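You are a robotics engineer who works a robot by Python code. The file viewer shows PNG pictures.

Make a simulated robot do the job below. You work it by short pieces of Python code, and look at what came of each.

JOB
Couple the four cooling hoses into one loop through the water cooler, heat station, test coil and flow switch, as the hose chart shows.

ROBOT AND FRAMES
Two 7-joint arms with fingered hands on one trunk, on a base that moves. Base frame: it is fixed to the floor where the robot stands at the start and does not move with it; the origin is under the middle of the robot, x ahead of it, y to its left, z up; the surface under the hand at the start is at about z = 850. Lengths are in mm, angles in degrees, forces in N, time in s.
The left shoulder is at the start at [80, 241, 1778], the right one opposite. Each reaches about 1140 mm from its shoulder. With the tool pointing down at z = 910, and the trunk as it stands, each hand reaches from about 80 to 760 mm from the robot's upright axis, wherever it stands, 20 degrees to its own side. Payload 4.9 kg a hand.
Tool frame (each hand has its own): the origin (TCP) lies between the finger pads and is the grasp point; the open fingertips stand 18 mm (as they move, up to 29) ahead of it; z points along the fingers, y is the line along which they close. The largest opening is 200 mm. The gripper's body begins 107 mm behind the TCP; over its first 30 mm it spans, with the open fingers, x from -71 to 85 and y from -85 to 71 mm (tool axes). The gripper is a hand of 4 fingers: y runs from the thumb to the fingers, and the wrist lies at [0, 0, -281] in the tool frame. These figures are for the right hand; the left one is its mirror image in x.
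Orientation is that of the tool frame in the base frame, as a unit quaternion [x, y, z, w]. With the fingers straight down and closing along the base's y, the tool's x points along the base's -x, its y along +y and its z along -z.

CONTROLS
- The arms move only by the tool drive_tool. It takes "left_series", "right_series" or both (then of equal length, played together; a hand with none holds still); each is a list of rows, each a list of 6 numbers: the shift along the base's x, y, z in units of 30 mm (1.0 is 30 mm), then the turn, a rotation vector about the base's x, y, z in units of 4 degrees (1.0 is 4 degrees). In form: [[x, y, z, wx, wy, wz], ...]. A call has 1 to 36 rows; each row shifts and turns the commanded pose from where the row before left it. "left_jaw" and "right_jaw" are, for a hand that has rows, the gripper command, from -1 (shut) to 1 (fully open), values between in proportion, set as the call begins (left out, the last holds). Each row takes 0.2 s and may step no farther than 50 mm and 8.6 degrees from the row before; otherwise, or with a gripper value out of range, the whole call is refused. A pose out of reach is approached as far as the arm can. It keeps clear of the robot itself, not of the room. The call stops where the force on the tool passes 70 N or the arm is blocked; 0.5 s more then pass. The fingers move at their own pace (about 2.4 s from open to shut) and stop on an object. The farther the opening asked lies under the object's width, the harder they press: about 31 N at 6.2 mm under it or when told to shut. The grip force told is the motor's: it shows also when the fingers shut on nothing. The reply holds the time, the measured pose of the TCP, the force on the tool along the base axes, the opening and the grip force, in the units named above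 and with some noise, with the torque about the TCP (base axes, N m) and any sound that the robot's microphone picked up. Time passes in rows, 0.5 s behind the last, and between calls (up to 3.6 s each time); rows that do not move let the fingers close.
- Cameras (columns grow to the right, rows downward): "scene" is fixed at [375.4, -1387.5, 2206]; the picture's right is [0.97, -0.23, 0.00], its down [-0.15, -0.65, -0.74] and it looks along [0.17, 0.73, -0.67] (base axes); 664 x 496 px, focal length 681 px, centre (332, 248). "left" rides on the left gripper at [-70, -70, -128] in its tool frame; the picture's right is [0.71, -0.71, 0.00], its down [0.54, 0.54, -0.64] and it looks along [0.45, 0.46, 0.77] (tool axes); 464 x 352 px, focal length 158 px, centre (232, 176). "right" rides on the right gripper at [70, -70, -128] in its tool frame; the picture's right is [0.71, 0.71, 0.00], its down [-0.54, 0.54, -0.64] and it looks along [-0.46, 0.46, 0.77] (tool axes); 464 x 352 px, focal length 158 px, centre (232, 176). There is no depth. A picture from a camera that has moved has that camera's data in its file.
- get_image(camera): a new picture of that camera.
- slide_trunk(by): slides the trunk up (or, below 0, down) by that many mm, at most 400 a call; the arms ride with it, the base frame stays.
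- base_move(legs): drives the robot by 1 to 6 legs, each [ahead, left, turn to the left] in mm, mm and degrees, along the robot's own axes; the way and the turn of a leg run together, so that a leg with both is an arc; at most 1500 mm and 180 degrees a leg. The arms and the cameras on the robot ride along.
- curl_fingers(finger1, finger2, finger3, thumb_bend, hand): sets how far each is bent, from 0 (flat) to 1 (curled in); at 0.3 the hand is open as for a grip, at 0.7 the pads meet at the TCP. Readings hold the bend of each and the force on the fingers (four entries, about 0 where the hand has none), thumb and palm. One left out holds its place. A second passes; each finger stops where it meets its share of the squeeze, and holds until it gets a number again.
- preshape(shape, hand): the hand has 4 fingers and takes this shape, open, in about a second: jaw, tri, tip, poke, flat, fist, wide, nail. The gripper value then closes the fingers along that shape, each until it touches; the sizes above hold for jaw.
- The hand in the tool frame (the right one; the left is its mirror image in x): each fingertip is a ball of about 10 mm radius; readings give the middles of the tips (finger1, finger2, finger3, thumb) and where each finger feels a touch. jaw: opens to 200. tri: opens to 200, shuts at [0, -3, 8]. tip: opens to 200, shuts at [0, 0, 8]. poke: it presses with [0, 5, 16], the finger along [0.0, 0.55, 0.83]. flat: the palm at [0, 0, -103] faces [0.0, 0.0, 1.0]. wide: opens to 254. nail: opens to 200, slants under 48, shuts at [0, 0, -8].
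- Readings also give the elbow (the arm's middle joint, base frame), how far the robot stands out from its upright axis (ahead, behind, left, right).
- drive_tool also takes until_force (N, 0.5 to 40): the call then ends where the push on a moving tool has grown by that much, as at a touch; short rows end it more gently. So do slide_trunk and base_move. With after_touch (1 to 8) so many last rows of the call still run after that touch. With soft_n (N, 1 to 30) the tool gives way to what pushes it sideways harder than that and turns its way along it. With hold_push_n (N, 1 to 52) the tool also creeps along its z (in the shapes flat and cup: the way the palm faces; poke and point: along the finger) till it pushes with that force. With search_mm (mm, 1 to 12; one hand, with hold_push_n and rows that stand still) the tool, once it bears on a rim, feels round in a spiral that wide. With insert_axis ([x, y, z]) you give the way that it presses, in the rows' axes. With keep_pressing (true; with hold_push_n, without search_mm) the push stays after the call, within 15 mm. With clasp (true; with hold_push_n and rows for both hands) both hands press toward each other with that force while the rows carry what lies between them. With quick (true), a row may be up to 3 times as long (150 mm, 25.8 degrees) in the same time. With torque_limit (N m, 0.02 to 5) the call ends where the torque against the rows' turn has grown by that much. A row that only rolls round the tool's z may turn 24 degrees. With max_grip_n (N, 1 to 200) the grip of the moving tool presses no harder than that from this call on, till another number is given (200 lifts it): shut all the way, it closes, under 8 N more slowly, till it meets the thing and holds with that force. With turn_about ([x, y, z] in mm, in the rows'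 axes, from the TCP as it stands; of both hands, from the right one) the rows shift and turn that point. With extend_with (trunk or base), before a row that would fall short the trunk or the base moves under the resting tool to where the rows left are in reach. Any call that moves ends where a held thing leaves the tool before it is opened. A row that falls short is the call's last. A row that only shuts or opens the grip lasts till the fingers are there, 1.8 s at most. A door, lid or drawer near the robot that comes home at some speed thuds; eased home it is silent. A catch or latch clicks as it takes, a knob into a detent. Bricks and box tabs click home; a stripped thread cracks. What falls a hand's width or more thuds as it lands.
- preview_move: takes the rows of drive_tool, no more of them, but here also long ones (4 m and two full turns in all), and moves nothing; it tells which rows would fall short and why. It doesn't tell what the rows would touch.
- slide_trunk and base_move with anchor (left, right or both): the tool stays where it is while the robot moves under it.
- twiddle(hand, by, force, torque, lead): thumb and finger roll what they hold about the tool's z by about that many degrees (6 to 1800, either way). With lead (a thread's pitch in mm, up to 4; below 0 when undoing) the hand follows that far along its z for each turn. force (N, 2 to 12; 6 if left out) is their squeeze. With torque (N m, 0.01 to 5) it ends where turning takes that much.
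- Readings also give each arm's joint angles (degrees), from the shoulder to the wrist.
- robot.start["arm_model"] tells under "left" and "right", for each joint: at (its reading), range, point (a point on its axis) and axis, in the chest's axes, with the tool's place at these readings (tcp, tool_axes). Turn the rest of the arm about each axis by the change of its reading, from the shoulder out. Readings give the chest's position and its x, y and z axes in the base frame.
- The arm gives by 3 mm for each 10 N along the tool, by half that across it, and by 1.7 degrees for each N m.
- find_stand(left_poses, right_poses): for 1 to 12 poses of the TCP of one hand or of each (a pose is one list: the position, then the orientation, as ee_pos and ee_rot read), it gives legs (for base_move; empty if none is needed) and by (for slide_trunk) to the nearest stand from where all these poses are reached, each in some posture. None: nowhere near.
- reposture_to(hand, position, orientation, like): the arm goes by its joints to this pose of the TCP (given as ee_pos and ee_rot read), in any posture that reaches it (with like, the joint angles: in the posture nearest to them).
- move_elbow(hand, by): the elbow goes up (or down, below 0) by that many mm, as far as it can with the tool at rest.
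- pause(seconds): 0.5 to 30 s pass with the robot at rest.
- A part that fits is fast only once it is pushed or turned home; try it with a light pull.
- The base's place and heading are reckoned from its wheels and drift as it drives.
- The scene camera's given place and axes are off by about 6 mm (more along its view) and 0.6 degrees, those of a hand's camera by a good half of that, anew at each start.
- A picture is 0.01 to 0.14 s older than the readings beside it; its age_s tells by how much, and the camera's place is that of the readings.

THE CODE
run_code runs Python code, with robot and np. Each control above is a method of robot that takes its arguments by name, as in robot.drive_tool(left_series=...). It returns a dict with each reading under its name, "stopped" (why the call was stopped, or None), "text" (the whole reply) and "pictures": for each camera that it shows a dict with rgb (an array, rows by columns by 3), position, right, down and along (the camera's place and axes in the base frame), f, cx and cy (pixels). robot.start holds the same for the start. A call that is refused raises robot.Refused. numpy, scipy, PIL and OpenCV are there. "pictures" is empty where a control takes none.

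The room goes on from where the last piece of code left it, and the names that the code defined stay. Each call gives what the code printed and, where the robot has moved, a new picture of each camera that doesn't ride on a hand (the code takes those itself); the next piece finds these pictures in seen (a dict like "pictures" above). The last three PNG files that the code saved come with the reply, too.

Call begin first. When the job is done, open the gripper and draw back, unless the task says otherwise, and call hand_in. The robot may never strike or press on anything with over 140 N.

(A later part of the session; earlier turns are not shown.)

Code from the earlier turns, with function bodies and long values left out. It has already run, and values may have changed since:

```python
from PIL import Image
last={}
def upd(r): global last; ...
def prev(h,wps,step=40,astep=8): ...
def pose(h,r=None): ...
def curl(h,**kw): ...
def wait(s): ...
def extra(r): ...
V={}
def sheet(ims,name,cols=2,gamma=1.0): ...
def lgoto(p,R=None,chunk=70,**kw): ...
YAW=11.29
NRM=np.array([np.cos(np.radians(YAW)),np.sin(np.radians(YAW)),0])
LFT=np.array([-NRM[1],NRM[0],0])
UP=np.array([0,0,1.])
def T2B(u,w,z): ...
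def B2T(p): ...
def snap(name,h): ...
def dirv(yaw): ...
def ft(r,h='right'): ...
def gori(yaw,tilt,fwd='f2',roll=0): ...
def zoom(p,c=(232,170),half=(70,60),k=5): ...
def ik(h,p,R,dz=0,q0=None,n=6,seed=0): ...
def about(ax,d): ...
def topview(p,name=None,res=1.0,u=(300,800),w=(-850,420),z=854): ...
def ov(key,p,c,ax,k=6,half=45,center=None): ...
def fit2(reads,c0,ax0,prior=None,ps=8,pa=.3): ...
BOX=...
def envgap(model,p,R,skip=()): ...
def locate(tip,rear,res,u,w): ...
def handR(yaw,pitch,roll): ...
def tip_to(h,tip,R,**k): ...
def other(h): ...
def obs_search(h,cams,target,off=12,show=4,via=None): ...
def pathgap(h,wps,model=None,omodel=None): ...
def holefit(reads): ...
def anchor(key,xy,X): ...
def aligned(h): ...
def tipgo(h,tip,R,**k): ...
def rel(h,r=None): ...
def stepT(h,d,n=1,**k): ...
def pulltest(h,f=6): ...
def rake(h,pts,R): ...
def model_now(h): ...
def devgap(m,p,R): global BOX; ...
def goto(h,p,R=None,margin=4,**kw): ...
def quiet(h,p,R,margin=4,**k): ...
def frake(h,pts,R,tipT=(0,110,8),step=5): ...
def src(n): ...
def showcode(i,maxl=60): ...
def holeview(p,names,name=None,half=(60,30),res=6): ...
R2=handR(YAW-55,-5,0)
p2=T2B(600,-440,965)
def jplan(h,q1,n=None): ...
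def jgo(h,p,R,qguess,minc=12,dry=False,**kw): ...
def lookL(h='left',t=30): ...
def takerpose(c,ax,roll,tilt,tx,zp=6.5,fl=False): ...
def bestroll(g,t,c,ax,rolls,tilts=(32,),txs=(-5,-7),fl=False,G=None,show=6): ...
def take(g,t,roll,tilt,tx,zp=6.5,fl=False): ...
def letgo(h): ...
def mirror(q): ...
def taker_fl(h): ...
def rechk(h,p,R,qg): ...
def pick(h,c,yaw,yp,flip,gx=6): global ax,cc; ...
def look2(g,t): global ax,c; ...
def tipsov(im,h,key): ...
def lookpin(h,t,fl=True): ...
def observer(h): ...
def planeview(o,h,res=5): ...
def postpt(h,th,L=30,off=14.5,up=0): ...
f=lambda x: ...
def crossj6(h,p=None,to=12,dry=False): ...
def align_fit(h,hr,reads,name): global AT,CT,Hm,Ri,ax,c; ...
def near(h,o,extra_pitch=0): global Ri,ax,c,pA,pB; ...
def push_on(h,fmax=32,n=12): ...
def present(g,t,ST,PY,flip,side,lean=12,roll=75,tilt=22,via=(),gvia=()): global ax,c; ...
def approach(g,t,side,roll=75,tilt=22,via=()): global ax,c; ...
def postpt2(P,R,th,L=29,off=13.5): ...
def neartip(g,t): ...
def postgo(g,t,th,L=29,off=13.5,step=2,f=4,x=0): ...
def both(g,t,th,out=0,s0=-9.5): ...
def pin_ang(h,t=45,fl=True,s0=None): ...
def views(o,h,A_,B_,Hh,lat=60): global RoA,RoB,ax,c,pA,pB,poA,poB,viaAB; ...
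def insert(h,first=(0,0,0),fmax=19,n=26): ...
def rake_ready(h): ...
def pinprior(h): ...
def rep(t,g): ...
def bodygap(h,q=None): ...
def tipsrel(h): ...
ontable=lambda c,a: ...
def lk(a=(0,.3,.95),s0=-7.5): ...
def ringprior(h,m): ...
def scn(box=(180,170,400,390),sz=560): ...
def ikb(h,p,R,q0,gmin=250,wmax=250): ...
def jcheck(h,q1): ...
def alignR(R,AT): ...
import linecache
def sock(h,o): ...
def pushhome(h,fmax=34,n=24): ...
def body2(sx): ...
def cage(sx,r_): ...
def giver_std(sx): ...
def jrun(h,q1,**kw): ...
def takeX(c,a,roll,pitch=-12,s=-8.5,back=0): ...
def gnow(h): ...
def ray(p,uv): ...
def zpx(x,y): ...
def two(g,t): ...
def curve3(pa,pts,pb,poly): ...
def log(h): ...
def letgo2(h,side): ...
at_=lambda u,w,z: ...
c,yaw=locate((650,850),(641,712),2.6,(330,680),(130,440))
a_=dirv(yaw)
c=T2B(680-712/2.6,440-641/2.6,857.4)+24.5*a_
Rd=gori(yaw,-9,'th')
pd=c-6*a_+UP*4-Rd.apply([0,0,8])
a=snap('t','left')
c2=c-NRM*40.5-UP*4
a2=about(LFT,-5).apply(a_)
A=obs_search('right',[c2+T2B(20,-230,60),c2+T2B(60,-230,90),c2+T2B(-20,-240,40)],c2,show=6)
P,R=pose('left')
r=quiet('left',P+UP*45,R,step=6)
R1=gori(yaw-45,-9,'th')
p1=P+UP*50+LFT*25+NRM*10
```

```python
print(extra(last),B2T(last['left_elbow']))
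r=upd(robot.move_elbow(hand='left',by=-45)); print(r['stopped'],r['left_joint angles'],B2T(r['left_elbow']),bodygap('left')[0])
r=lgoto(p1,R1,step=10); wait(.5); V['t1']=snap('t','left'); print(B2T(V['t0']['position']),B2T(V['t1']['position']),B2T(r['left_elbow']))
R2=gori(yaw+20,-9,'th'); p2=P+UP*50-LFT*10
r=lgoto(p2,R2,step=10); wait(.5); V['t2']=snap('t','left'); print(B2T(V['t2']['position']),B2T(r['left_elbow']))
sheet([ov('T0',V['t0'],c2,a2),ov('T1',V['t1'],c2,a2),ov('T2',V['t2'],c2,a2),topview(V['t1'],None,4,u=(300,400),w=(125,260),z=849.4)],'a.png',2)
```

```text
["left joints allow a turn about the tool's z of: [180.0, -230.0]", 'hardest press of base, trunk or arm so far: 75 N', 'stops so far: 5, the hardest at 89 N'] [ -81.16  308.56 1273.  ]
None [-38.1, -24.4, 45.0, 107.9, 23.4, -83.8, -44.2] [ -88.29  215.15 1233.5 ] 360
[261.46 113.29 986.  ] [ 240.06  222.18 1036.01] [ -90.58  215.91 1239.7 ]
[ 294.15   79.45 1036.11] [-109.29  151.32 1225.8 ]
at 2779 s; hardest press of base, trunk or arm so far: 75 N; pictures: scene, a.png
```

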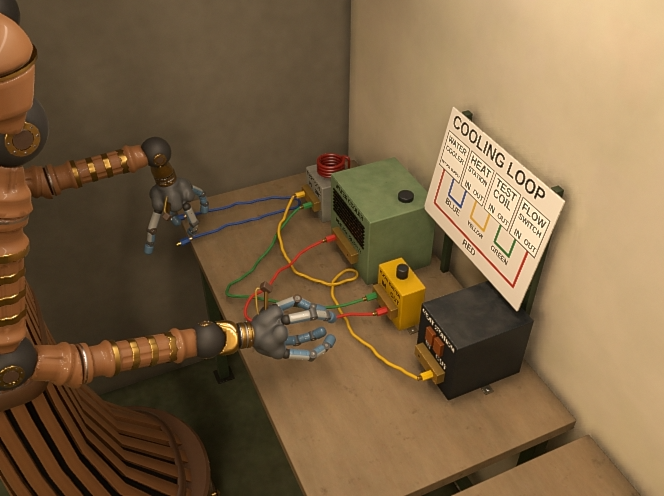

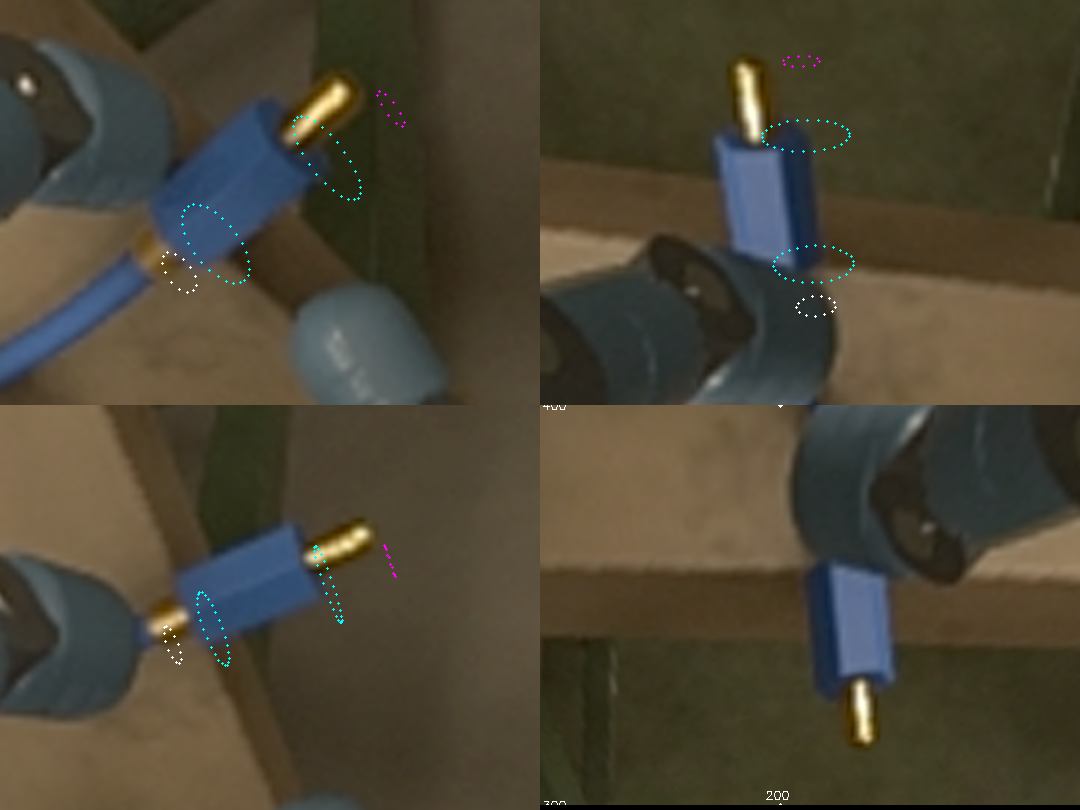

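```python
cc,aa=fit2({'T0':[(28,350,85),(14,290,142),(-24.5,143,262)],'T1':[(28,207,62),(14,215,141),(None,231,255)],'T2':[(28,370,128),(14,303,155),(-14,190,203),(-24.5,150,222)]},c2,a2,ps=15,pa=.4)
print(B2T(cc),B2T(aa),'pinch',B2T(cc-6*aa),'hex rear',B2T(cc-14*aa),'ferrule end',B2T(cc-24.5*aa))
sheet([ov('T0',V['t0'],cc,aa),ov('T1',V['t1'],cc,aa),ov('T2',V['t2'],cc,aa)],'a.png',2)
```

```text
fit [300.02 246.41 856.82] [-0.96 -0.28 -0.09] res [-0.  -0.2 -1.9  0.  -0.3 -0.2  0.1 -2.   0.7 -0.9 -0.3  0.3  0.8  0.9  1.8  0.8  0.7  0.1  0.5  0.2 -0.6  0.2 -0.1 -0. ]
[342.45 182.9  856.82] [-0.99 -0.09 -0.09] pinch [348.4  183.45 857.35] hex rear [356.34 184.17 858.04] ferrule end [366.76 185.13 858.96]
at 2779 s; hardest press of base, trunk or arm so far: 75 N; pictures: a.png
```

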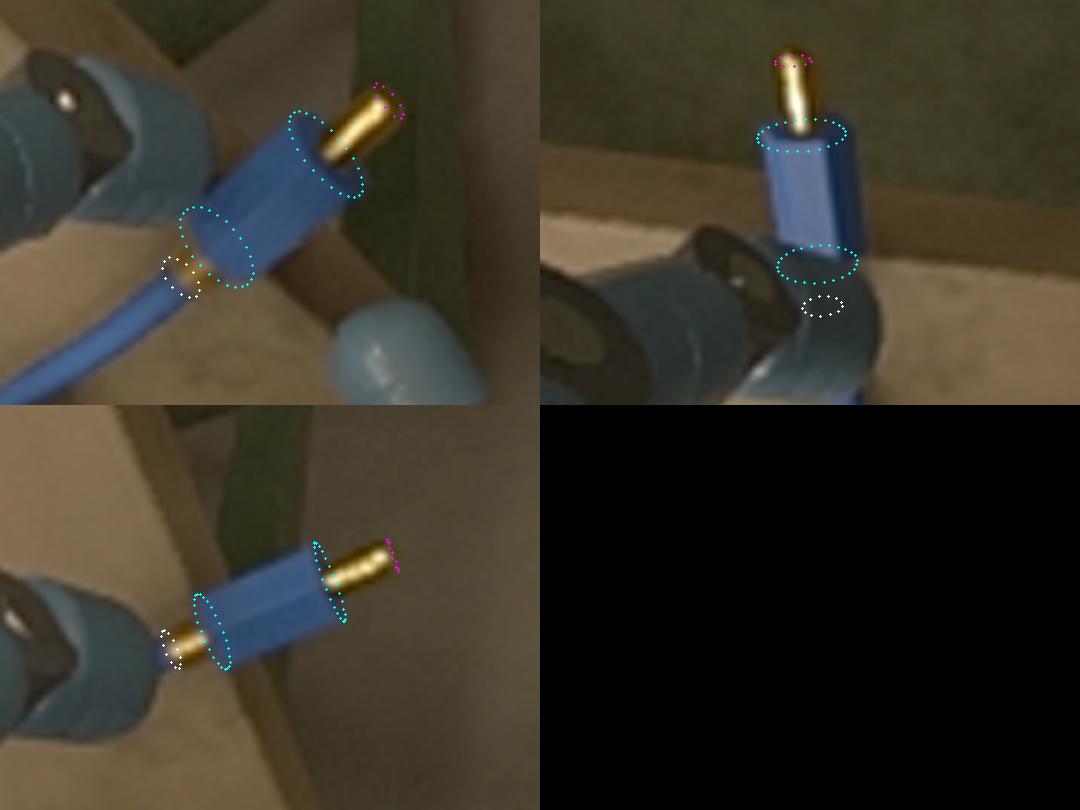

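```python
yaw=np.degrees(np.arctan2(aa[1],aa[0])); Rd=gori(yaw,-13,'th'); pt_=cc-5.8*aa-UP*0.8; pd=pt_-Rd.apply([0,0,7.2])
r=lgoto(pd+UP*30-NRM*2,Rd,step=8,fine=True)
r=quiet('left',pd+UP*10,Rd,step=3,until_force=3); r=quiet('left',pd,Rd,step=1.5,until_force=3); wait(.5); ft(last,'left'); P,R=pose('left'); print(R.inv().apply(pt_-P))
im1=tipsov(ov('T',snap('t','left'),cc,aa),'left','T')
curl('left',finger1=0.66,finger3=0.66); r=curl('left',finger1=0.76,finger3=0.76); r=wait(1); ft(r,'left'); print(r.get('left_touch'))
sheet([im1,tipsov(ov('T',snap('t','left'),cc,aa),'left','T')],'a.png',2)
```

```text
stopped in row 8 (left hand): the force on the tool changed by as much as was asked; the c [345.38 183.33 869.1 ] [-0.8, -0.8, 0.3]
  bend [0.62, 0.42, 0.62, 0.31] tips [[-30.1, -1.4, 8.6], [-0.3, 80.1, 7.5], [29.7, 0.0, 7.6], [0.3, -131.8, -2.6]] F [0.0, 0.1, 0.0, 0.0, 0.0, 0.1] ft [0.6, -0.1, 0.2] z 869.2
[-0.02 -0.15 12.97]
  bend [0.7, 0.42, 0.7, 0.31] tips [[-11.8, -0.8, 5.7], [-0.3, 80.1, 7.5], [10.9, 0.2, 5.3], [0.3, -131.8, -2.6]] F [9.0, 0.0, 8.8, 0.0, 0.0, 0.0] ft [-0.7, 0.1, 2.5] z 868.6
[[-6.1, -0.9, 10.7], None, [6.6, 1.1, 10.2], None]
at 2788 s; hardest press of base, trunk or arm so far: 75 N; pictures: scene, a.png
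```

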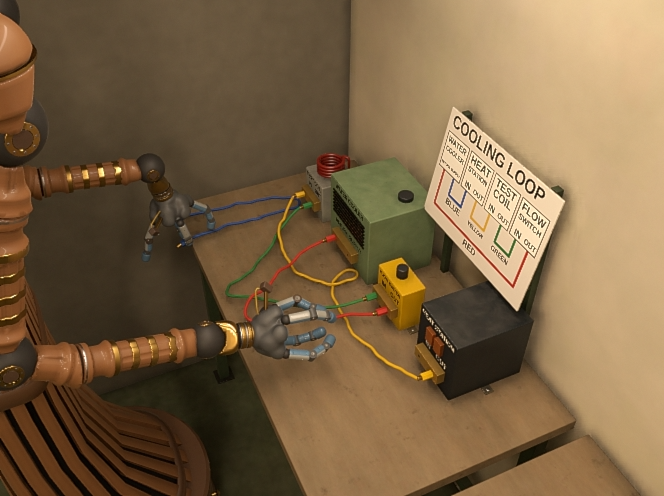

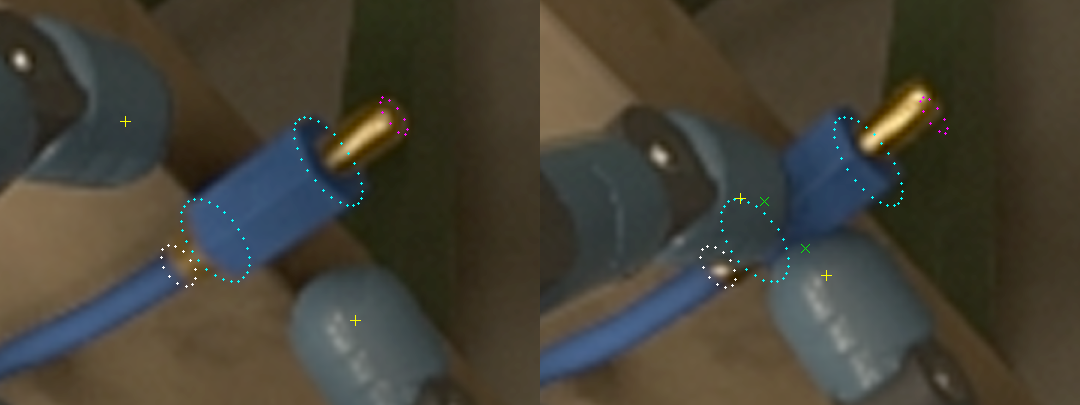

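```python
P,R=pose('left'); r=quiet('left',P+UP*1.5-NRM*11,R,step=2); r=quiet('left',P-UP*2.5-NRM*11,R,step=1.5); ft(r,'left')
curl('left',finger1=0.69,finger3=0.69); curl('left',finger1=0.615,finger3=0.615); wait(1)
c2=cc-NRM*11-UP*5; a2=about(LFT,-3).apply(aa)
V['t0']=snap('t','left')
P,R=pose('left'); r=quiet('left',P+UP*40,R,step=6)
r=lgoto(P+UP*45+LFT*5+NRM*10,gori(yaw-35,-9,'th'),step=10); wait(.5); V['t1']=snap('t','left'); print(B2T(r['left_elbow']))
r=lgoto(P+UP*45-LFT*10,gori(yaw+20,-9,'th'),step=10); wait(.5); V['t2']=snap('t','left')
sheet([ov('T0',V['t0'],c2,a2),ov('T1',V['t1'],c2,a2),ov('T2',V['t2'],c2,a2),zoom(V['t2'],(232,176),(232,176),1)],'a.png',2)
```

```text
bend [0.7, 0.42, 0.7, 0.31] tips [[-11.8, -0.8, 5.7], [-0.3, 80.1, 7.5], [10.9, 0.2, 5.3], [0.3, -131.8, -2.6]] F [8.6, 0.1, 8.1, 0.0, 0.0, 0.1] ft [-0.7, 0.0, 0.1] z 866.6
[-103.07  212.08 1240.9 ]
at 2804 s; hardest press of base, trunk or arm so far: 75 N; pictures: scene, a.png
```

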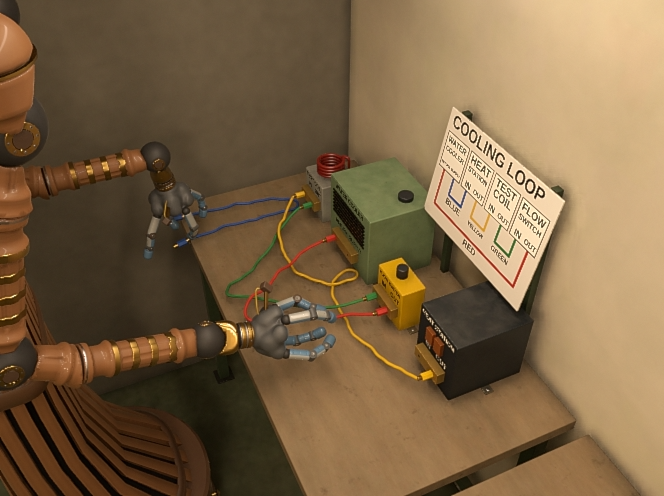

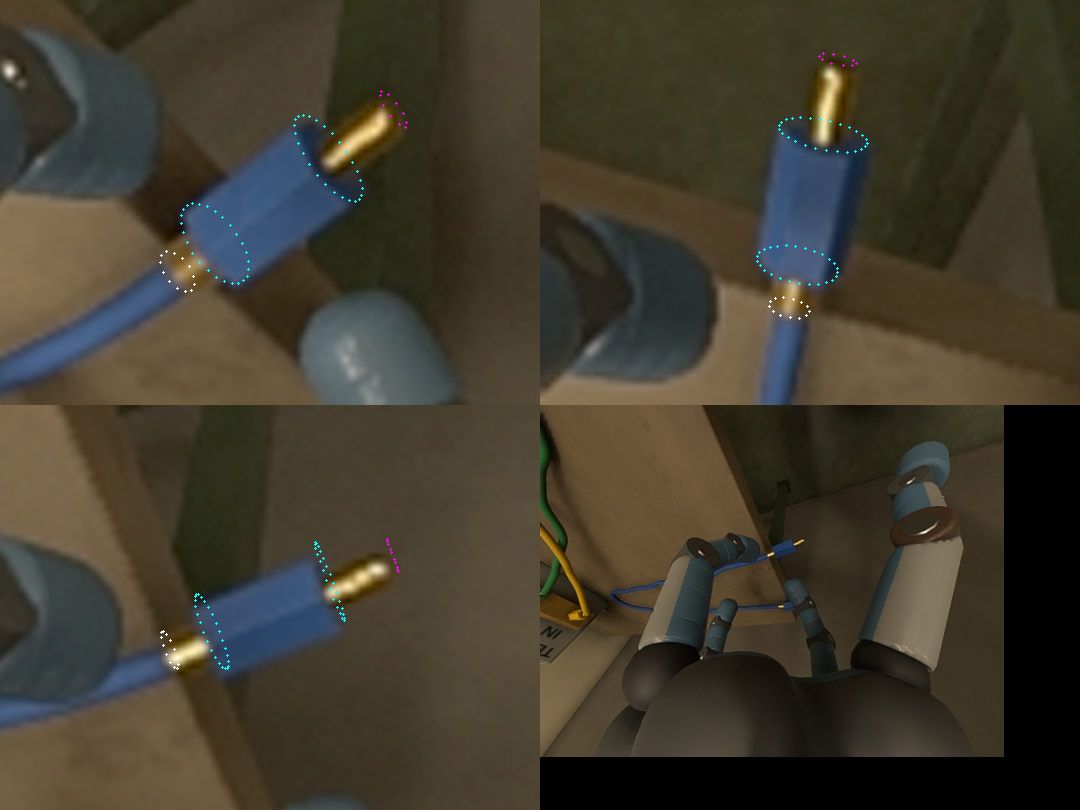

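```python
cc,aa=fit2({'T0':[(28,391,112),(14,326,163),(-24.5,174,270)],'T1':[(28,294,63),(14,283,142),(-14,256,275),(-24.5,250,317)],'T2':[(28,388,160),(14,325,190),(-14,208,240),(-24.5,167,256)]},c2,a2,ps=15,pa=.4)
print(B2T(cc),B2T(aa),'pinch',B2T(cc-6*aa),'ferrule end',B2T(cc-24.5*aa))
yaw=np.degrees(np.arctan2(aa[1],aa[0])); Rd=gori(yaw,-17,'th'); pt_=cc-6.3*aa-UP*0.5; pd=pt_-Rd.apply([0,0,7.2])
print([np.round(B2T(pd+Rd.apply(t)),1) for t in last['left_fingertips']])
r=lgoto(pd+UP*35-NRM*2,Rd,step=8,fine=True)
r=quiet('left',pd+UP*14,Rd,step=3,until_force=3); r=quiet('left',pd,Rd,step=1.5,until_force=4); wait(.5); ft(last,'left'); P,R=pose('left'); print(R.inv().apply(pt_-P))
sheet([tipsov(ov('T',snap('t','left'),cc,aa),'left','T'),zoom(V['t'],(232,150),(135,101),2)],'a.png',2)
```

```text
fit [289.77 244.47 853.71] [-0.95 -0.29 -0.14] res [ 1.5 -1.1  1.  -0.7  3.9 -1.3  0.9 -0.9 -0.6 -0.   0.4  0.8 -0.4  0.4 -1.3  0.9 -2.4  1.2 -2.3  0.9 -1.7  0.5  0.   0.   0.1 -0.   0. ]
[332.03 183.01 853.71] [-0.99 -0.1  -0.14] pinch [337.94 183.62 854.52] ferrule end [356.17 185.5  857.03]
[array([342.3, 151.9, 852.7]), array([414.5, 191.2, 877.2]), array([335.5, 215.3, 853.4]), array([210. , 170.7, 824.9])]
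  bend [0.61, 0.42, 0.61, 0.31] tips [[-32.0, 0.4, 8.7], [-0.3, 80.1, 7.5], [31.8, 0.3, 8.0], [0.3, -131.8, -2.6]] F [0.0, 0.0, 0.0, 0.0, 0.0, 0.0] ft [-0.4, 0.3, -0.5] z 859.0
[ 0.1  -1.09  4.83]
at 2812 s; hardest press of base, trunk or arm so far: 75 N; pictures: scene, a.png
```

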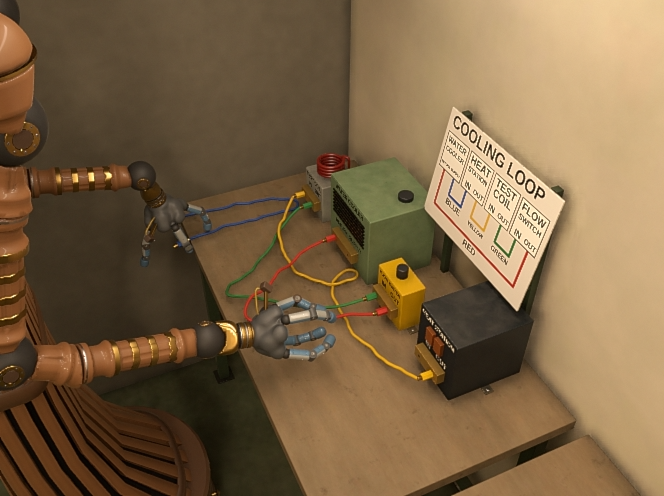

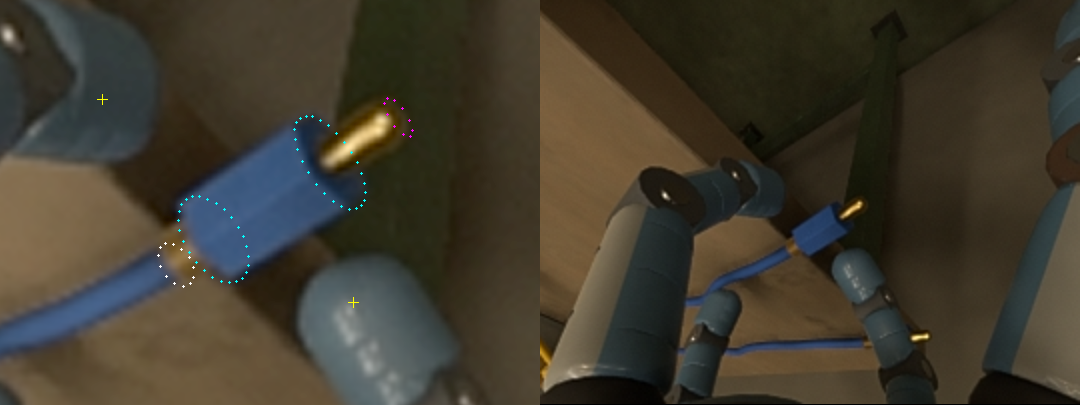

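```python
r=quiet('left',P+R.apply([0,-0.6,-1.6]),R,step=1); wait(.5); P,R=pose('left'); print(R.inv().apply(cc-6.3*aa-P))
curl('left',finger1=0.655,finger3=0.655); r=curl('left',finger1=0.76,finger3=0.76); r=wait(1); ft(r,'left'); print(r.get('left_touch'))
im1=tipsov(ov('T',snap('t','left'),cc,aa),'left','T')
P,R=pose('left'); r=quiet('left',P+UP*20,R,step=3); r=wait(1); ft(r,'left'); print(r.get('left_touch'))
sheet([im1,tipsov(ov('T',snap('t','left'),cc+pose('left')[0]-P,aa),'left','T')],'a.png',2)
```

```text
[-0.75  1.14  6.67]
  bend [0.7, 0.42, 0.7, 0.31] tips [[-13.7, -0.5, 6.9], [-0.3, 80.1, 7.5], [13.5, -0.2, 5.8], [0.3, -131.8, -2.6]] F [5.1, 0.0, 5.2, 0.1, 0.1, 0.0] ft [-0.9, 0.7, 1.6] z 861.1
[[-6.1, 0.3, 9.9], None, [5.9, 0.3, 10.5], None]
  bend [0.72, 0.42, 0.72, 0.31] tips [[-7.6, -0.1, 3.5], [-0.3, 80.1, 7.5], [7.5, -0.1, 5.0], [0.3, -131.8, -2.6]] F [0.0, 0.0, 0.0, 0.1, 0.1, 0.0] ft [-1.3, 0.2, 0.6] z 882.3
None
at 2819 s; hardest press of base, trunk or arm so far: 75 N; pictures: scene, a.png
```

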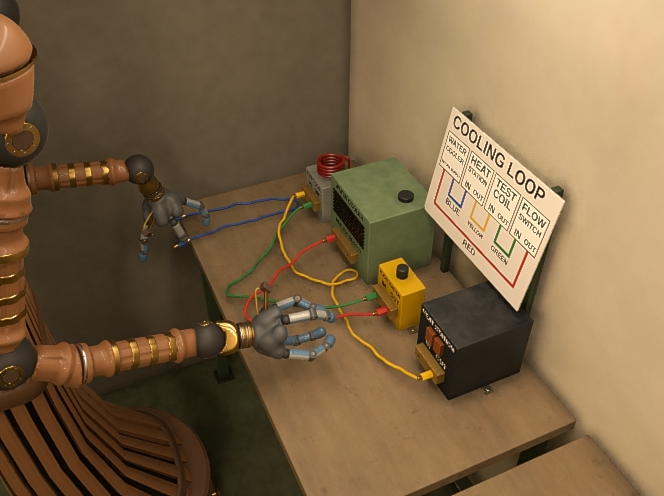

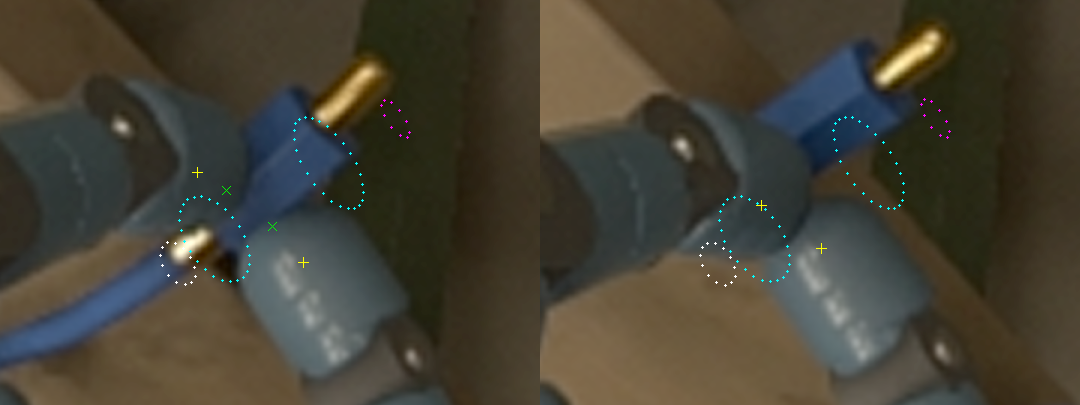

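```python
curl('left',finger1=0.6,finger3=0.6); P,R=pose('left'); r=quiet('left',P+UP*20,R,step=6); wait(.5); V['t0']=snap('t','left')
r=lgoto(P+UP*15+LFT*5+NRM*22,gori(yaw-45,-9,'th'),step=10); wait(.5); V['t1']=snap('t','left'); print(B2T(r['left_elbow']))
r=lgoto(P+UP*15-LFT*10,gori(yaw+20,-9,'th'),step=10); wait(.5); V['t2']=snap('t','left')
sheet([ov('T0',V['t0'],cc,aa,k=8,half=34),ov('T1',V['t1'],cc,aa,k=8,half=34),ov('T2',V['t2'],cc,aa,k=8,half=34)],'a.png',2,0.7)
```

```text
[ -87.22  237.37 1242.5 ]
at 2831 s; hardest press of base, trunk or arm so far: 75 N; pictures: scene, a.png
```

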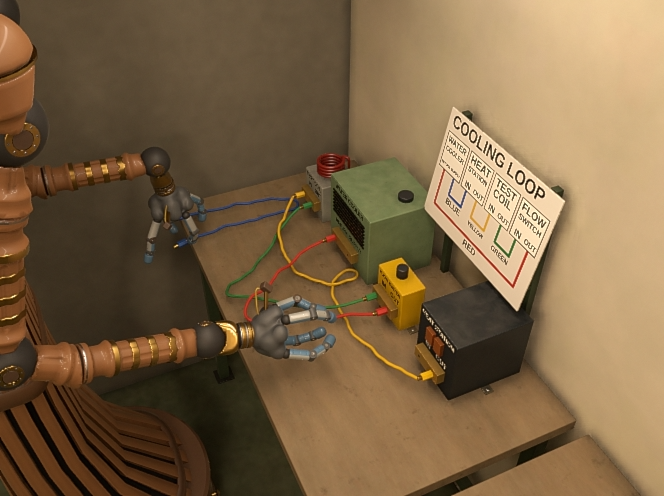

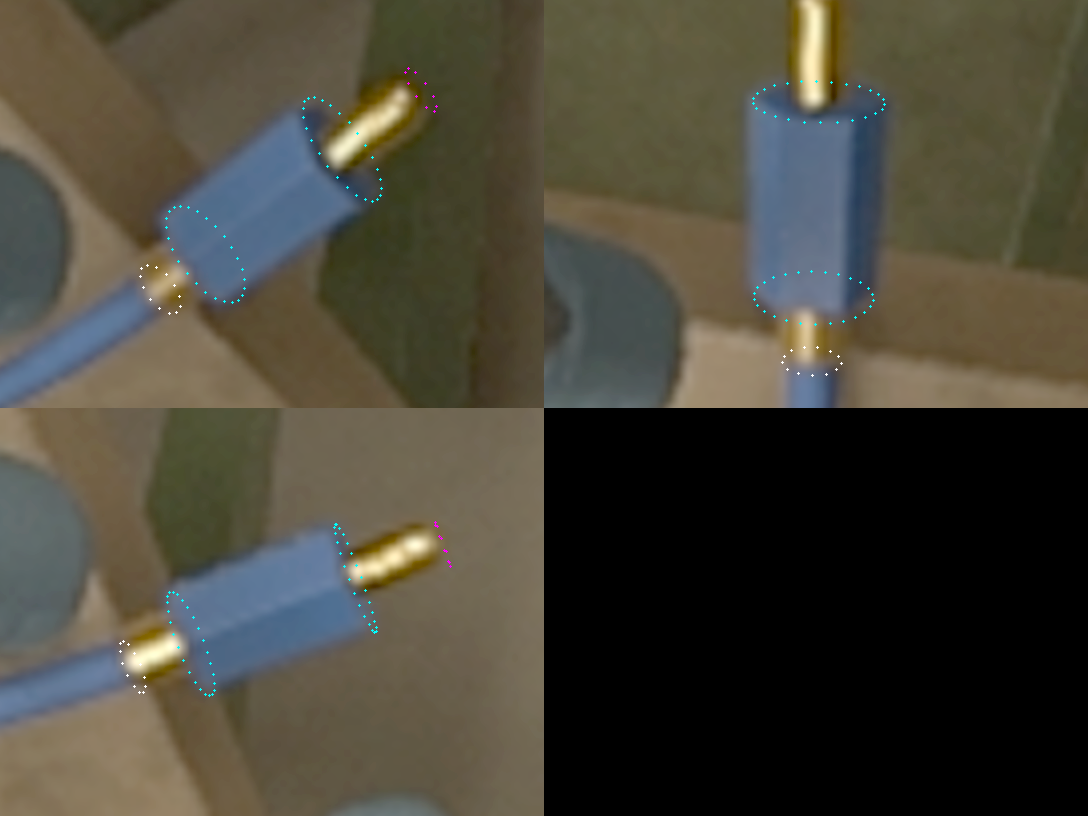

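```python
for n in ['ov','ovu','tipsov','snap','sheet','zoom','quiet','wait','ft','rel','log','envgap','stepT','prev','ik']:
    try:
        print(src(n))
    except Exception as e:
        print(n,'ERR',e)
print(B2T(cc), B2T(pose('left')[0]), pose('left')[1].as_matrix().round(2))
p=robot.get_image(camera='scene')['pictures']['scene']; Image.fromarray(p['rgb']).resize((1328,992),Image.LANCZOS).save('s.png')
topview(p,'t.png',res=1.0,u=(280,900),w=(-850,420))
q=robot.get_image(camera='left')['pictures']['left']; Image.fromarray(q['rgb']).resize((928,704),Image.LANCZOS).save('l.png')
```

```text
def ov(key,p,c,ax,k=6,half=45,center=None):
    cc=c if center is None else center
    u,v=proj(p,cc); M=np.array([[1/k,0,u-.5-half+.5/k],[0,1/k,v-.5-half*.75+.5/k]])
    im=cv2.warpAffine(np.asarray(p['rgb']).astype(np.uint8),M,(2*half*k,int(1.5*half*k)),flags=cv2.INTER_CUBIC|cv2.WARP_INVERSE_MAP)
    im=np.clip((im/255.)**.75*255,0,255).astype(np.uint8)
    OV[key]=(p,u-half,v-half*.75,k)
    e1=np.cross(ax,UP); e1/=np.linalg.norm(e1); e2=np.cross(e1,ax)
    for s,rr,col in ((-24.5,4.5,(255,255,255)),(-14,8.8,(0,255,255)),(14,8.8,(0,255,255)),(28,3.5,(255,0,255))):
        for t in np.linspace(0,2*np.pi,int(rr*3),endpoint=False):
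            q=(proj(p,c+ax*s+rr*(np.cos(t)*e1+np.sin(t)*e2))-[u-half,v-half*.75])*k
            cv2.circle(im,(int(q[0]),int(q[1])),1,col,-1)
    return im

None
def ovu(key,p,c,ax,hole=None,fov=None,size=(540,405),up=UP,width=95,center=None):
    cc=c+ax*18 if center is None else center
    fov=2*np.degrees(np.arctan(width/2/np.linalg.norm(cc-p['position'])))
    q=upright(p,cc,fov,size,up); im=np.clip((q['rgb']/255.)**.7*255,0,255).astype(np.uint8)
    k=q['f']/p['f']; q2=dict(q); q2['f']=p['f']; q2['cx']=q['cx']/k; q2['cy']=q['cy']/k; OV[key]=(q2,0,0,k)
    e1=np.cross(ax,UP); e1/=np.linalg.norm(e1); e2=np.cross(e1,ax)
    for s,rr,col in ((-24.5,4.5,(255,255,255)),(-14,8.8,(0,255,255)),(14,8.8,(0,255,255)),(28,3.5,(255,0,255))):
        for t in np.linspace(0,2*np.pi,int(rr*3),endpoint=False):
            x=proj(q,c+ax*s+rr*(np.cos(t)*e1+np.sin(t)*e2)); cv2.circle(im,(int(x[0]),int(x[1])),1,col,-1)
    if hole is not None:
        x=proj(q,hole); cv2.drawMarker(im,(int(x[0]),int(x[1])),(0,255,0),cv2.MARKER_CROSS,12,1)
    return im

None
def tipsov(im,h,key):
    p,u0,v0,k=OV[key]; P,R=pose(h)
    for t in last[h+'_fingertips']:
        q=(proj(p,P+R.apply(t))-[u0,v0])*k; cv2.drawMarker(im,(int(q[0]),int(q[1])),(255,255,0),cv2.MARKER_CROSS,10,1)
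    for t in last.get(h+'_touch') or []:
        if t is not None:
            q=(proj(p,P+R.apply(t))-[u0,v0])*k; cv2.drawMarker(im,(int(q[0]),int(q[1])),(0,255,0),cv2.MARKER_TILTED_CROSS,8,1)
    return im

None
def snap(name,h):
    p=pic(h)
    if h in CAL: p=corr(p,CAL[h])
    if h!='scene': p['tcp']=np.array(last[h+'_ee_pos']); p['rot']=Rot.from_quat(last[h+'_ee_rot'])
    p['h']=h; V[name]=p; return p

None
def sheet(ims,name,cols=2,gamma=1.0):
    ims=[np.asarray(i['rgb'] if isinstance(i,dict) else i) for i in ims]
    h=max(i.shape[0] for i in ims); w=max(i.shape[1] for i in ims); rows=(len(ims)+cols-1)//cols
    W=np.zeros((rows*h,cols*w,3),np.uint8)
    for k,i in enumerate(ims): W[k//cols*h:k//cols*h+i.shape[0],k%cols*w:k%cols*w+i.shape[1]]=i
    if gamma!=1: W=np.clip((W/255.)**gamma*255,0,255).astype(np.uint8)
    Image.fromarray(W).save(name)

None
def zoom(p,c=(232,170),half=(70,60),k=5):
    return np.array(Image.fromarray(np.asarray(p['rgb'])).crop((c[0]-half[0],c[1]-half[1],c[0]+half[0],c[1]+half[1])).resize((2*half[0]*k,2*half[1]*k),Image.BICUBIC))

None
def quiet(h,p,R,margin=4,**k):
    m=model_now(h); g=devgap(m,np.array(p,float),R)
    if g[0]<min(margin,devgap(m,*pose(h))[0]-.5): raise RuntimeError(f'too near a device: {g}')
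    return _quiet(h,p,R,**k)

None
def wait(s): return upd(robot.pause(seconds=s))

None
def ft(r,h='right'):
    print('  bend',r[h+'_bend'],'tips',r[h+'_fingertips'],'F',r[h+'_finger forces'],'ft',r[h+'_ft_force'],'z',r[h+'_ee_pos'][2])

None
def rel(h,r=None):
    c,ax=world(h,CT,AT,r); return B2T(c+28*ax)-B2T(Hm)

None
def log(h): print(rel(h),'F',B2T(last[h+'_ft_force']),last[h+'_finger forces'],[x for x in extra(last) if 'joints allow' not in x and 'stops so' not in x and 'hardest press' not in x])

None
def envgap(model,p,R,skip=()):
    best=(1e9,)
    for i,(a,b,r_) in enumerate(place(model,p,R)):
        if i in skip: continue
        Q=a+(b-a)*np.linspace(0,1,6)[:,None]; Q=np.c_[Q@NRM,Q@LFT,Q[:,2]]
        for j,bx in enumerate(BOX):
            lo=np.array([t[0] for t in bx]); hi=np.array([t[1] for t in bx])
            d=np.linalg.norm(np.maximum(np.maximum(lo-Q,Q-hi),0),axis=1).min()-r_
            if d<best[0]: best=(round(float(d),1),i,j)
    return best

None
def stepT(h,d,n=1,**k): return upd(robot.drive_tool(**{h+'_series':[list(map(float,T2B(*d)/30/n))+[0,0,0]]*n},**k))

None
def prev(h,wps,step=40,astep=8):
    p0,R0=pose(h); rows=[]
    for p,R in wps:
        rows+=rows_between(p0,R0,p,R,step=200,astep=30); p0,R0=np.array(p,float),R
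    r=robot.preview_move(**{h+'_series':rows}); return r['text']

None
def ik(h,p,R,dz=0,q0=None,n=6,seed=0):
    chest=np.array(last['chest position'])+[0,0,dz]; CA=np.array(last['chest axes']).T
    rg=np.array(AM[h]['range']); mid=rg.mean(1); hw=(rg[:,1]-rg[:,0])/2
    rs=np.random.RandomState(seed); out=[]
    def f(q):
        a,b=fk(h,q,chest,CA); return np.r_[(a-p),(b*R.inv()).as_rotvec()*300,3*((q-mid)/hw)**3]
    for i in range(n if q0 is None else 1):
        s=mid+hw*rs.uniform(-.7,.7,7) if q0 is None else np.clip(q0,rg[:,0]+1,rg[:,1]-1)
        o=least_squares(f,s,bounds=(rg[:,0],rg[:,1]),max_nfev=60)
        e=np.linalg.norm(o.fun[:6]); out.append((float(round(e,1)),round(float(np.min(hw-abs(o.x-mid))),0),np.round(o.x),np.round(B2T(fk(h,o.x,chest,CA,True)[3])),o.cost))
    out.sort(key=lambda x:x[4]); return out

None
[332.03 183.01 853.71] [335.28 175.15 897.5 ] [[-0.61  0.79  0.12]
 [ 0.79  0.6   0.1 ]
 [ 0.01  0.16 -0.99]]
at 2831 s; hardest press of base, trunk or arm so far: 75 N; pictures: s.png, t.png, l.png
```

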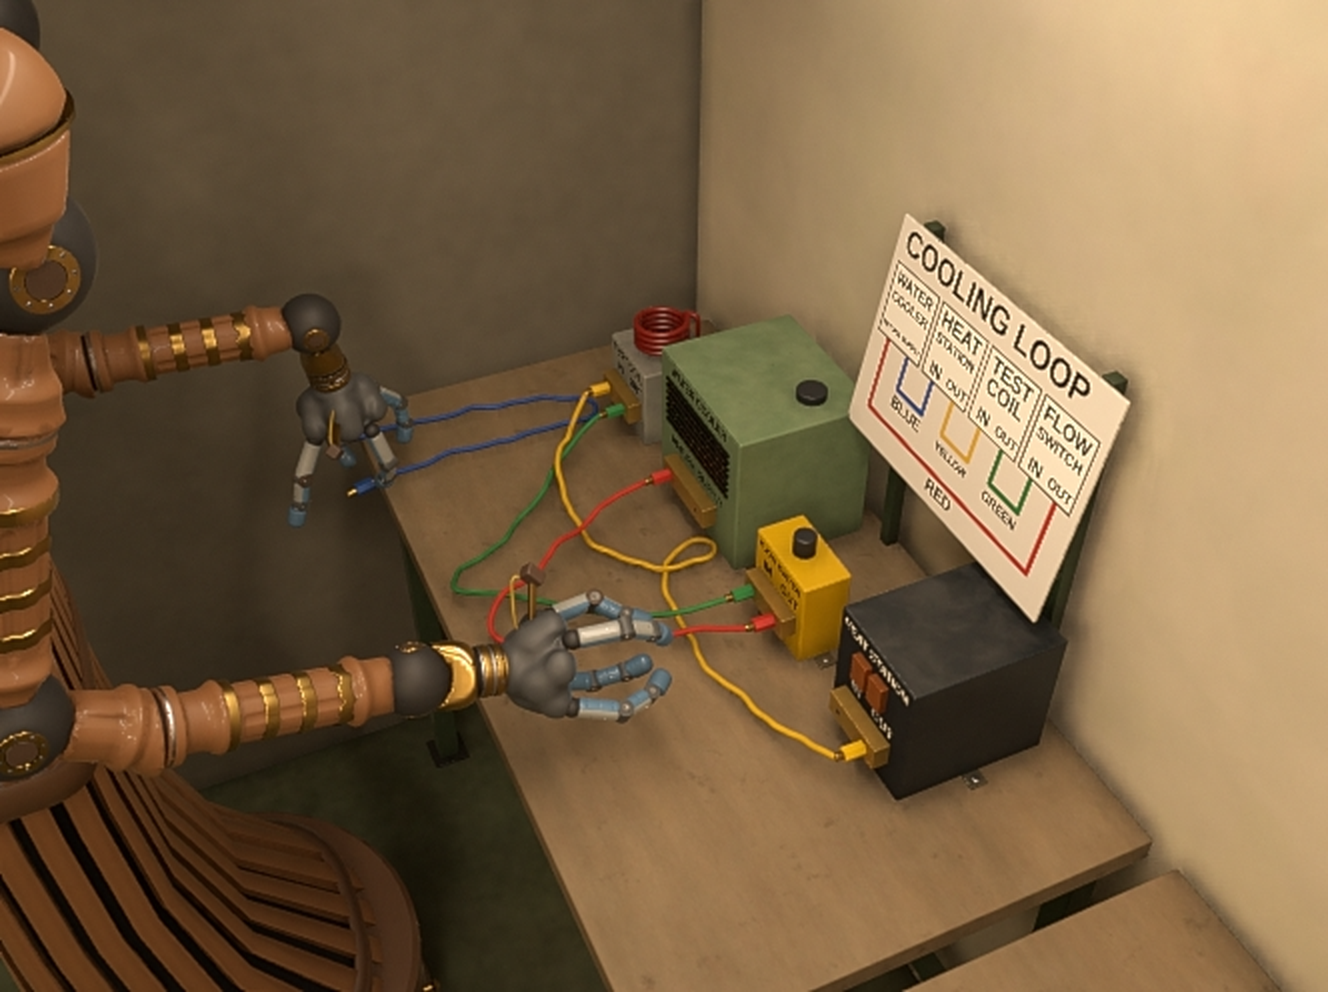

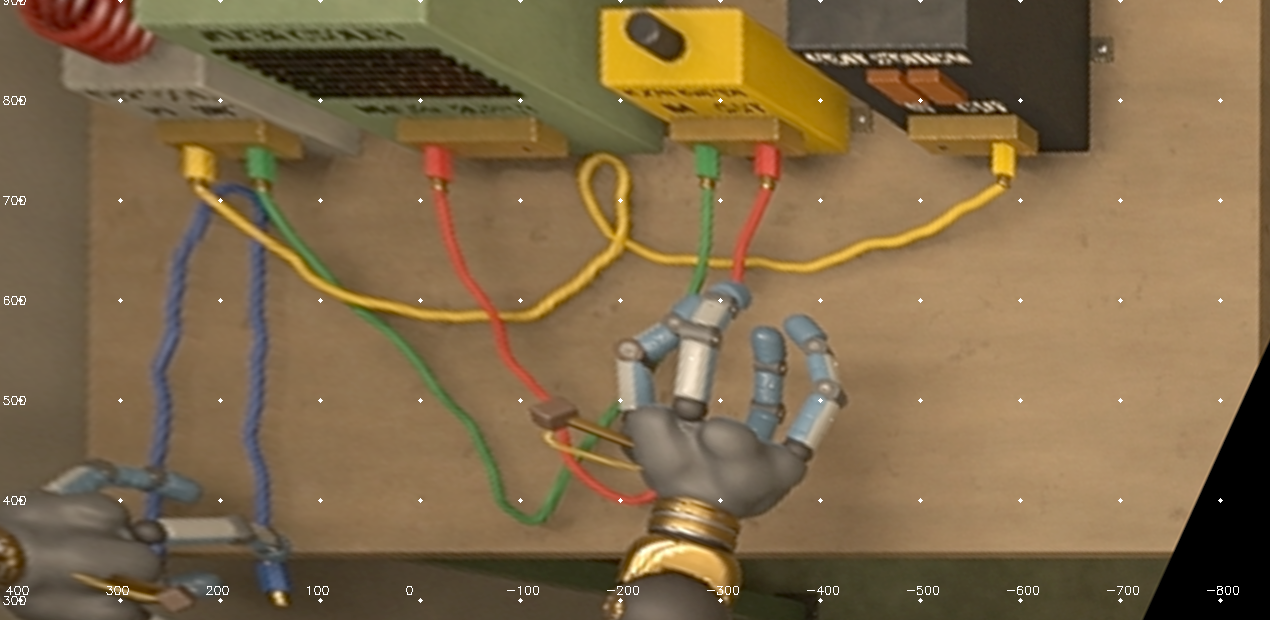

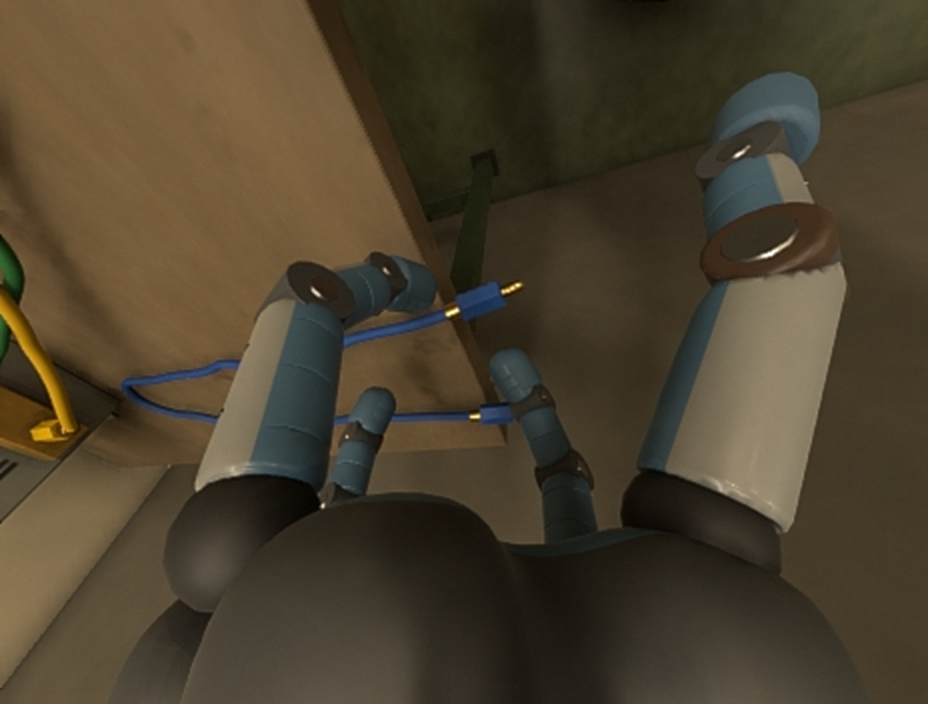

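```python
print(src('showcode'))
import sys
for i in range(-9,-2):
    try: showcode(i)
    except Exception as e: print(i,e)
```

```text
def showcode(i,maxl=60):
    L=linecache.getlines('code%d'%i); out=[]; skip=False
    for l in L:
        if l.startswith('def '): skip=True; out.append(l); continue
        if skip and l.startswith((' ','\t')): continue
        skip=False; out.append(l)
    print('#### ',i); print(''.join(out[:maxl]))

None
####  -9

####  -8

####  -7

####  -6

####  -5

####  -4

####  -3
at 2831 s; hardest press of base, trunk or arm so far: 75 N; pictures: none, as the robot has not moved
```

```python
ks=sorted(int(k[4:]) for k in linecache.cache if k.startswith('code') and k[4:].isdigit()); print(ks[-5:])
for i in ks[-12:-3]: showcode(i)
```

```text
[362, 363, 364, 365, 366]
####  355
P,R=pose('left'); r=quiet('left',P+UP*45,R,step=6)
R1=gori(yaw-45,-9,'th'); p1=P+UP*50+LFT*25+NRM*10
print(envgap(model_now('left'),p1,R1))
r=lgoto(p1,R1,step=10); wait(.5); V['t1']=snap('t','left'); print(B2T(V['t0']['position']),B2T(V['t1']['position']),B2T(r['left_elbow']))
R2=gori(yaw+20,-9,'th'); p2=P+UP*50-LFT*10
r=lgoto(p2,R2,step=10); wait(.5); V['t2']=snap('t','left'); print(B2T(V['t2']['position']),B2T(r['left_elbow']))
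sheet([ov('T0',V['t0'],c2,a2),ov('T1',V['t1'],c2,a2),ov('T2',V['t2'],c2,a2),topview(V['t1'],None,4,u=(300,400),w=(125,260),z=849.4)],'a.png',2)
####  356
print(extra(last),B2T(last['left_elbow']))
r=upd(robot.move_elbow(hand='left',by=-45)); print(r['stopped'],r['left_joint angles'],B2T(r['left_elbow']),bodygap('left')[0])
r=lgoto(p1,R1,step=10); wait(.5); V['t1']=snap('t','left'); print(B2T(V['t0']['position']),B2T(V['t1']['position']),B2T(r['left_elbow']))
R2=gori(yaw+20,-9,'th'); p2=P+UP*50-LFT*10
r=lgoto(p2,R2,step=10); wait(.5); V['t2']=snap('t','left'); print(B2T(V['t2']['position']),B2T(r['left_elbow']))
sheet([ov('T0',V['t0'],c2,a2),ov('T1',V['t1'],c2,a2),ov('T2',V['t2'],c2,a2),topview(V['t1'],None,4,u=(300,400),w=(125,260),z=849.4)],'a.png',2)
####  357
cc,aa=fit2({'T0':[(28,350,85),(14,290,142),(-24.5,143,262)],'T1':[(28,207,62),(14,215,141),(None,231,255)],'T2':[(28,370,128),(14,303,155),(-14,190,203),(-24.5,150,222)]},c2,a2,ps=15,pa=.4)
print(B2T(cc),B2T(aa),'pinch',B2T(cc-6*aa),'hex rear',B2T(cc-14*aa),'ferrule end',B2T(cc-24.5*aa))
sheet([ov('T0',V['t0'],cc,aa),ov('T1',V['t1'],cc,aa),ov('T2',V['t2'],cc,aa)],'a.png',2)
####  358
yaw=np.degrees(np.arctan2(aa[1],aa[0])); Rd=gori(yaw,-13,'th'); pt_=cc-5.8*aa-UP*0.8; pd=pt_-Rd.apply([0,0,7.2])
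r=lgoto(pd+UP*30-NRM*2,Rd,step=8,fine=True)
r=quiet('left',pd+UP*10,Rd,step=3,until_force=3); r=quiet('left',pd,Rd,step=1.5,until_force=3); wait(.5); ft(last,'left'); P,R=pose('left'); print(R.inv().apply(pt_-P))
im1=tipsov(ov('T',snap('t','left'),cc,aa),'left','T')
curl('left',finger1=0.66,finger3=0.66); r=curl('left',finger1=0.76,finger3=0.76); r=wait(1); ft(r,'left'); print(r.get('left_touch'))
sheet([im1,tipsov(ov('T',snap('t','left'),cc,aa),'left','T')],'a.png',2)
####  359
P,R=pose('left'); r=quiet('left',P+UP*1.5-NRM*11,R,step=2); r=quiet('left',P-UP*2.5-NRM*11,R,step=1.5); ft(r,'left')
curl('left',finger1=0.69,finger3=0.69); curl('left',finger1=0.615,finger3=0.615); wait(1)
c2=cc-NRM*11-UP*5; a2=about(LFT,-3).apply(aa)
V['t0']=snap('t','left')
P,R=pose('left'); r=quiet('left',P+UP*40,R,step=6)
r=lgoto(P+UP*45+LFT*5+NRM*10,gori(yaw-35,-9,'th'),step=10); wait(.5); V['t1']=snap('t','left'); print(B2T(r['left_elbow']))
r=lgoto(P+UP*45-LFT*10,gori(yaw+20,-9,'th'),step=10); wait(.5); V['t2']=snap('t','left')
sheet([ov('T0',V['t0'],c2,a2),ov('T1',V['t1'],c2,a2),ov('T2',V['t2'],c2,a2),zoom(V['t2'],(232,176),(232,176),1)],'a.png',2)
####  360
cc,aa=fit2({'T0':[(28,391,112),(14,326,163),(-24.5,174,270)],'T1':[(28,294,63),(14,283,142),(-14,256,275),(-24.5,250,317)],'T2':[(28,388,160),(14,325,190),(-14,208,240),(-24.5,167,256)]},c2,a2,ps=15,pa=.4)
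print(B2T(cc),B2T(aa),'pinch',B2T(cc-6*aa),'ferrule end',B2T(cc-24.5*aa))
yaw=np.degrees(np.arctan2(aa[1],aa[0])); Rd=gori(yaw,-17,'th'); pt_=cc-6.3*aa-UP*0.5; pd=pt_-Rd.apply([0,0,7.2])
print([np.round(B2T(pd+Rd.apply(t)),1) for t in last['left_fingertips']])
r=lgoto(pd+UP*35-NRM*2,Rd,step=8,fine=True)
r=quiet('left',pd+UP*14,Rd,step=3,until_force=3); r=quiet('left',pd,Rd,step=1.5,until_force=4); wait(.5); ft(last,'left'); P,R=pose('left'); print(R.inv().apply(pt_-P))
sheet([tipsov(ov('T',snap('t','left'),cc,aa),'left','T'),zoom(V['t'],(232,150),(135,101),2)],'a.png',2)
####  361
r=quiet('left',P+R.apply([0,-0.6,-1.6]),R,step=1); wait(.5); P,R=pose('left'); print(R.inv().apply(cc-6.3*aa-P))
curl('left',finger1=0.655,finger3=0.655); r=curl('left',finger1=0.76,finger3=0.76); r=wait(1); ft(r,'left'); print(r.get('left_touch'))
im1=tipsov(ov('T',snap('t','left'),cc,aa),'left','T')
P,R=pose('left'); r=quiet('left',P+UP*20,R,step=3); r=wait(1); ft(r,'left'); print(r.get('left_touch'))
sheet([im1,tipsov(ov('T',snap('t','left'),cc+pose('left')[0]-P,aa),'left','T')],'a.png',2)
####  362
curl('left',finger1=0.6,finger3=0.6); P,R=pose('left'); r=quiet('left',P+UP*20,R,step=6); wait(.5); V['t0']=snap('t','left')
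r=lgoto(P+UP*15+LFT*5+NRM*22,gori(yaw-45,-9,'th'),step=10); wait(.5); V['t1']=snap('t','left'); print(B2T(r['left_elbow']))
r=lgoto(P+UP*15-LFT*10,gori(yaw+20,-9,'th'),step=10); wait(.5); V['t2']=snap('t','left')
sheet([ov('T0',V['t0'],cc,aa,k=8,half=34),ov('T1',V['t1'],cc,aa,k=8,half=34),ov('T2',V['t2'],cc,aa,k=8,half=34)],'a.png',2,0.7)
####  363

import inspect
for n in ['gori','about','handR','pinchto','goto','lgoto','curl','tipsrel','lookpin','topview','fit2','bodygap','mv','drive']:
    try:
        print(src(n))
    except Exception as e:
        print(n,'ERR',e)
print(cc,aa,yaw,YAW)
at 2831 s; hardest press of base, trunk or arm so far: 75 N; pictures: none, as the robot has not moved
```

```python
Rd=about(aa,-30)*gori(yaw,-17,'th'); print('tool z',B2T(Rd.apply([0,0,1])),'x',B2T(Rd.apply([1,0,0])),'y',B2T(Rd.apply([0,1,0])))
pt_=cc-6.0*aa-UP*1.5; pd=pt_-Rd.apply([0,0,7.0])
print([np.round(B2T(pd+Rd.apply(t)),1) for t in last['left_fingertips']])
print(last['left_fingertips'],last['left_joint angles'],B2T(last['left_elbow']),bodygap('left')[0])
ph=pd-Rd.apply([0,0,45])
print(prev('left',[(ph,Rd),(pd,Rd)]))
print(ik('left',pd,Rd,q0=np.array(last['left_joint angles']))[0])
print(envgap(model_now('left'),ph,Rd),envgap(model_now('left'),pd,Rd),BOX)
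```

```text
tool z [ 0.22  0.52 -0.83] x [-0.16  0.85  0.5 ] y [0.96 0.02 0.27]
[array([343.2, 154.6, 835.6]), array([415.2, 185.1, 874.2]), array([332.8, 212.7, 868.6]), array([208.9, 176.4, 825.4])]
[[-34.3, -0.2, 7.5], [-0.3, 80.1, 7.5], [33.4, -0.2, 8.1], [0.3, -131.8, -2.6]] [-23.8, -24.5, 23.4, 110.4, 4.7, -80.0, 29.7] [-115.49  169.29 1229.4 ] 314
every row is in reach
left fingertips at the last pose, as now bent (base frame): [[307.0, 219.0, 835.0], [371.0, 263.0, 874.0], [285.0, 274.0, 869.0], [170.0, 214.0, 825.0]]
(0.0, 44.0, array([ 10., -22., -12.,  98., -40., -68.,  20.]), array([-118.,   61., 1225.]), np.float64(0.3051649247210257))
(15.6, 5, 11) (-6.5, 5, 11) [((750, 1000), (-215, 45), (850, 1095)), ((750, 830), (-402, -270), (850, 1015)), ((738, 960), (-648, -485), (850, 1035)), ((750, 880), (98, 230), (850, 1060)), ((730, 750), (-153, -18), (891, 928)), ((730, 750), (-388, -283), (891, 928)), ((730, 750), (-618, -513), (891, 928)), ((730, 750), (112, 216), (891, 928)), ((900, 1100), (-750, -100), (1050, 1500)), ((1030, 1200), (-2000, 2000), (0, 3000)), ((-1000, 2000), (405, 900), (0, 3000)), ((348, 1030), (-2000, 385), (700, 850))]
at 2831 s; hardest press of base, trunk or arm so far: 75 N; pictures: scene
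```

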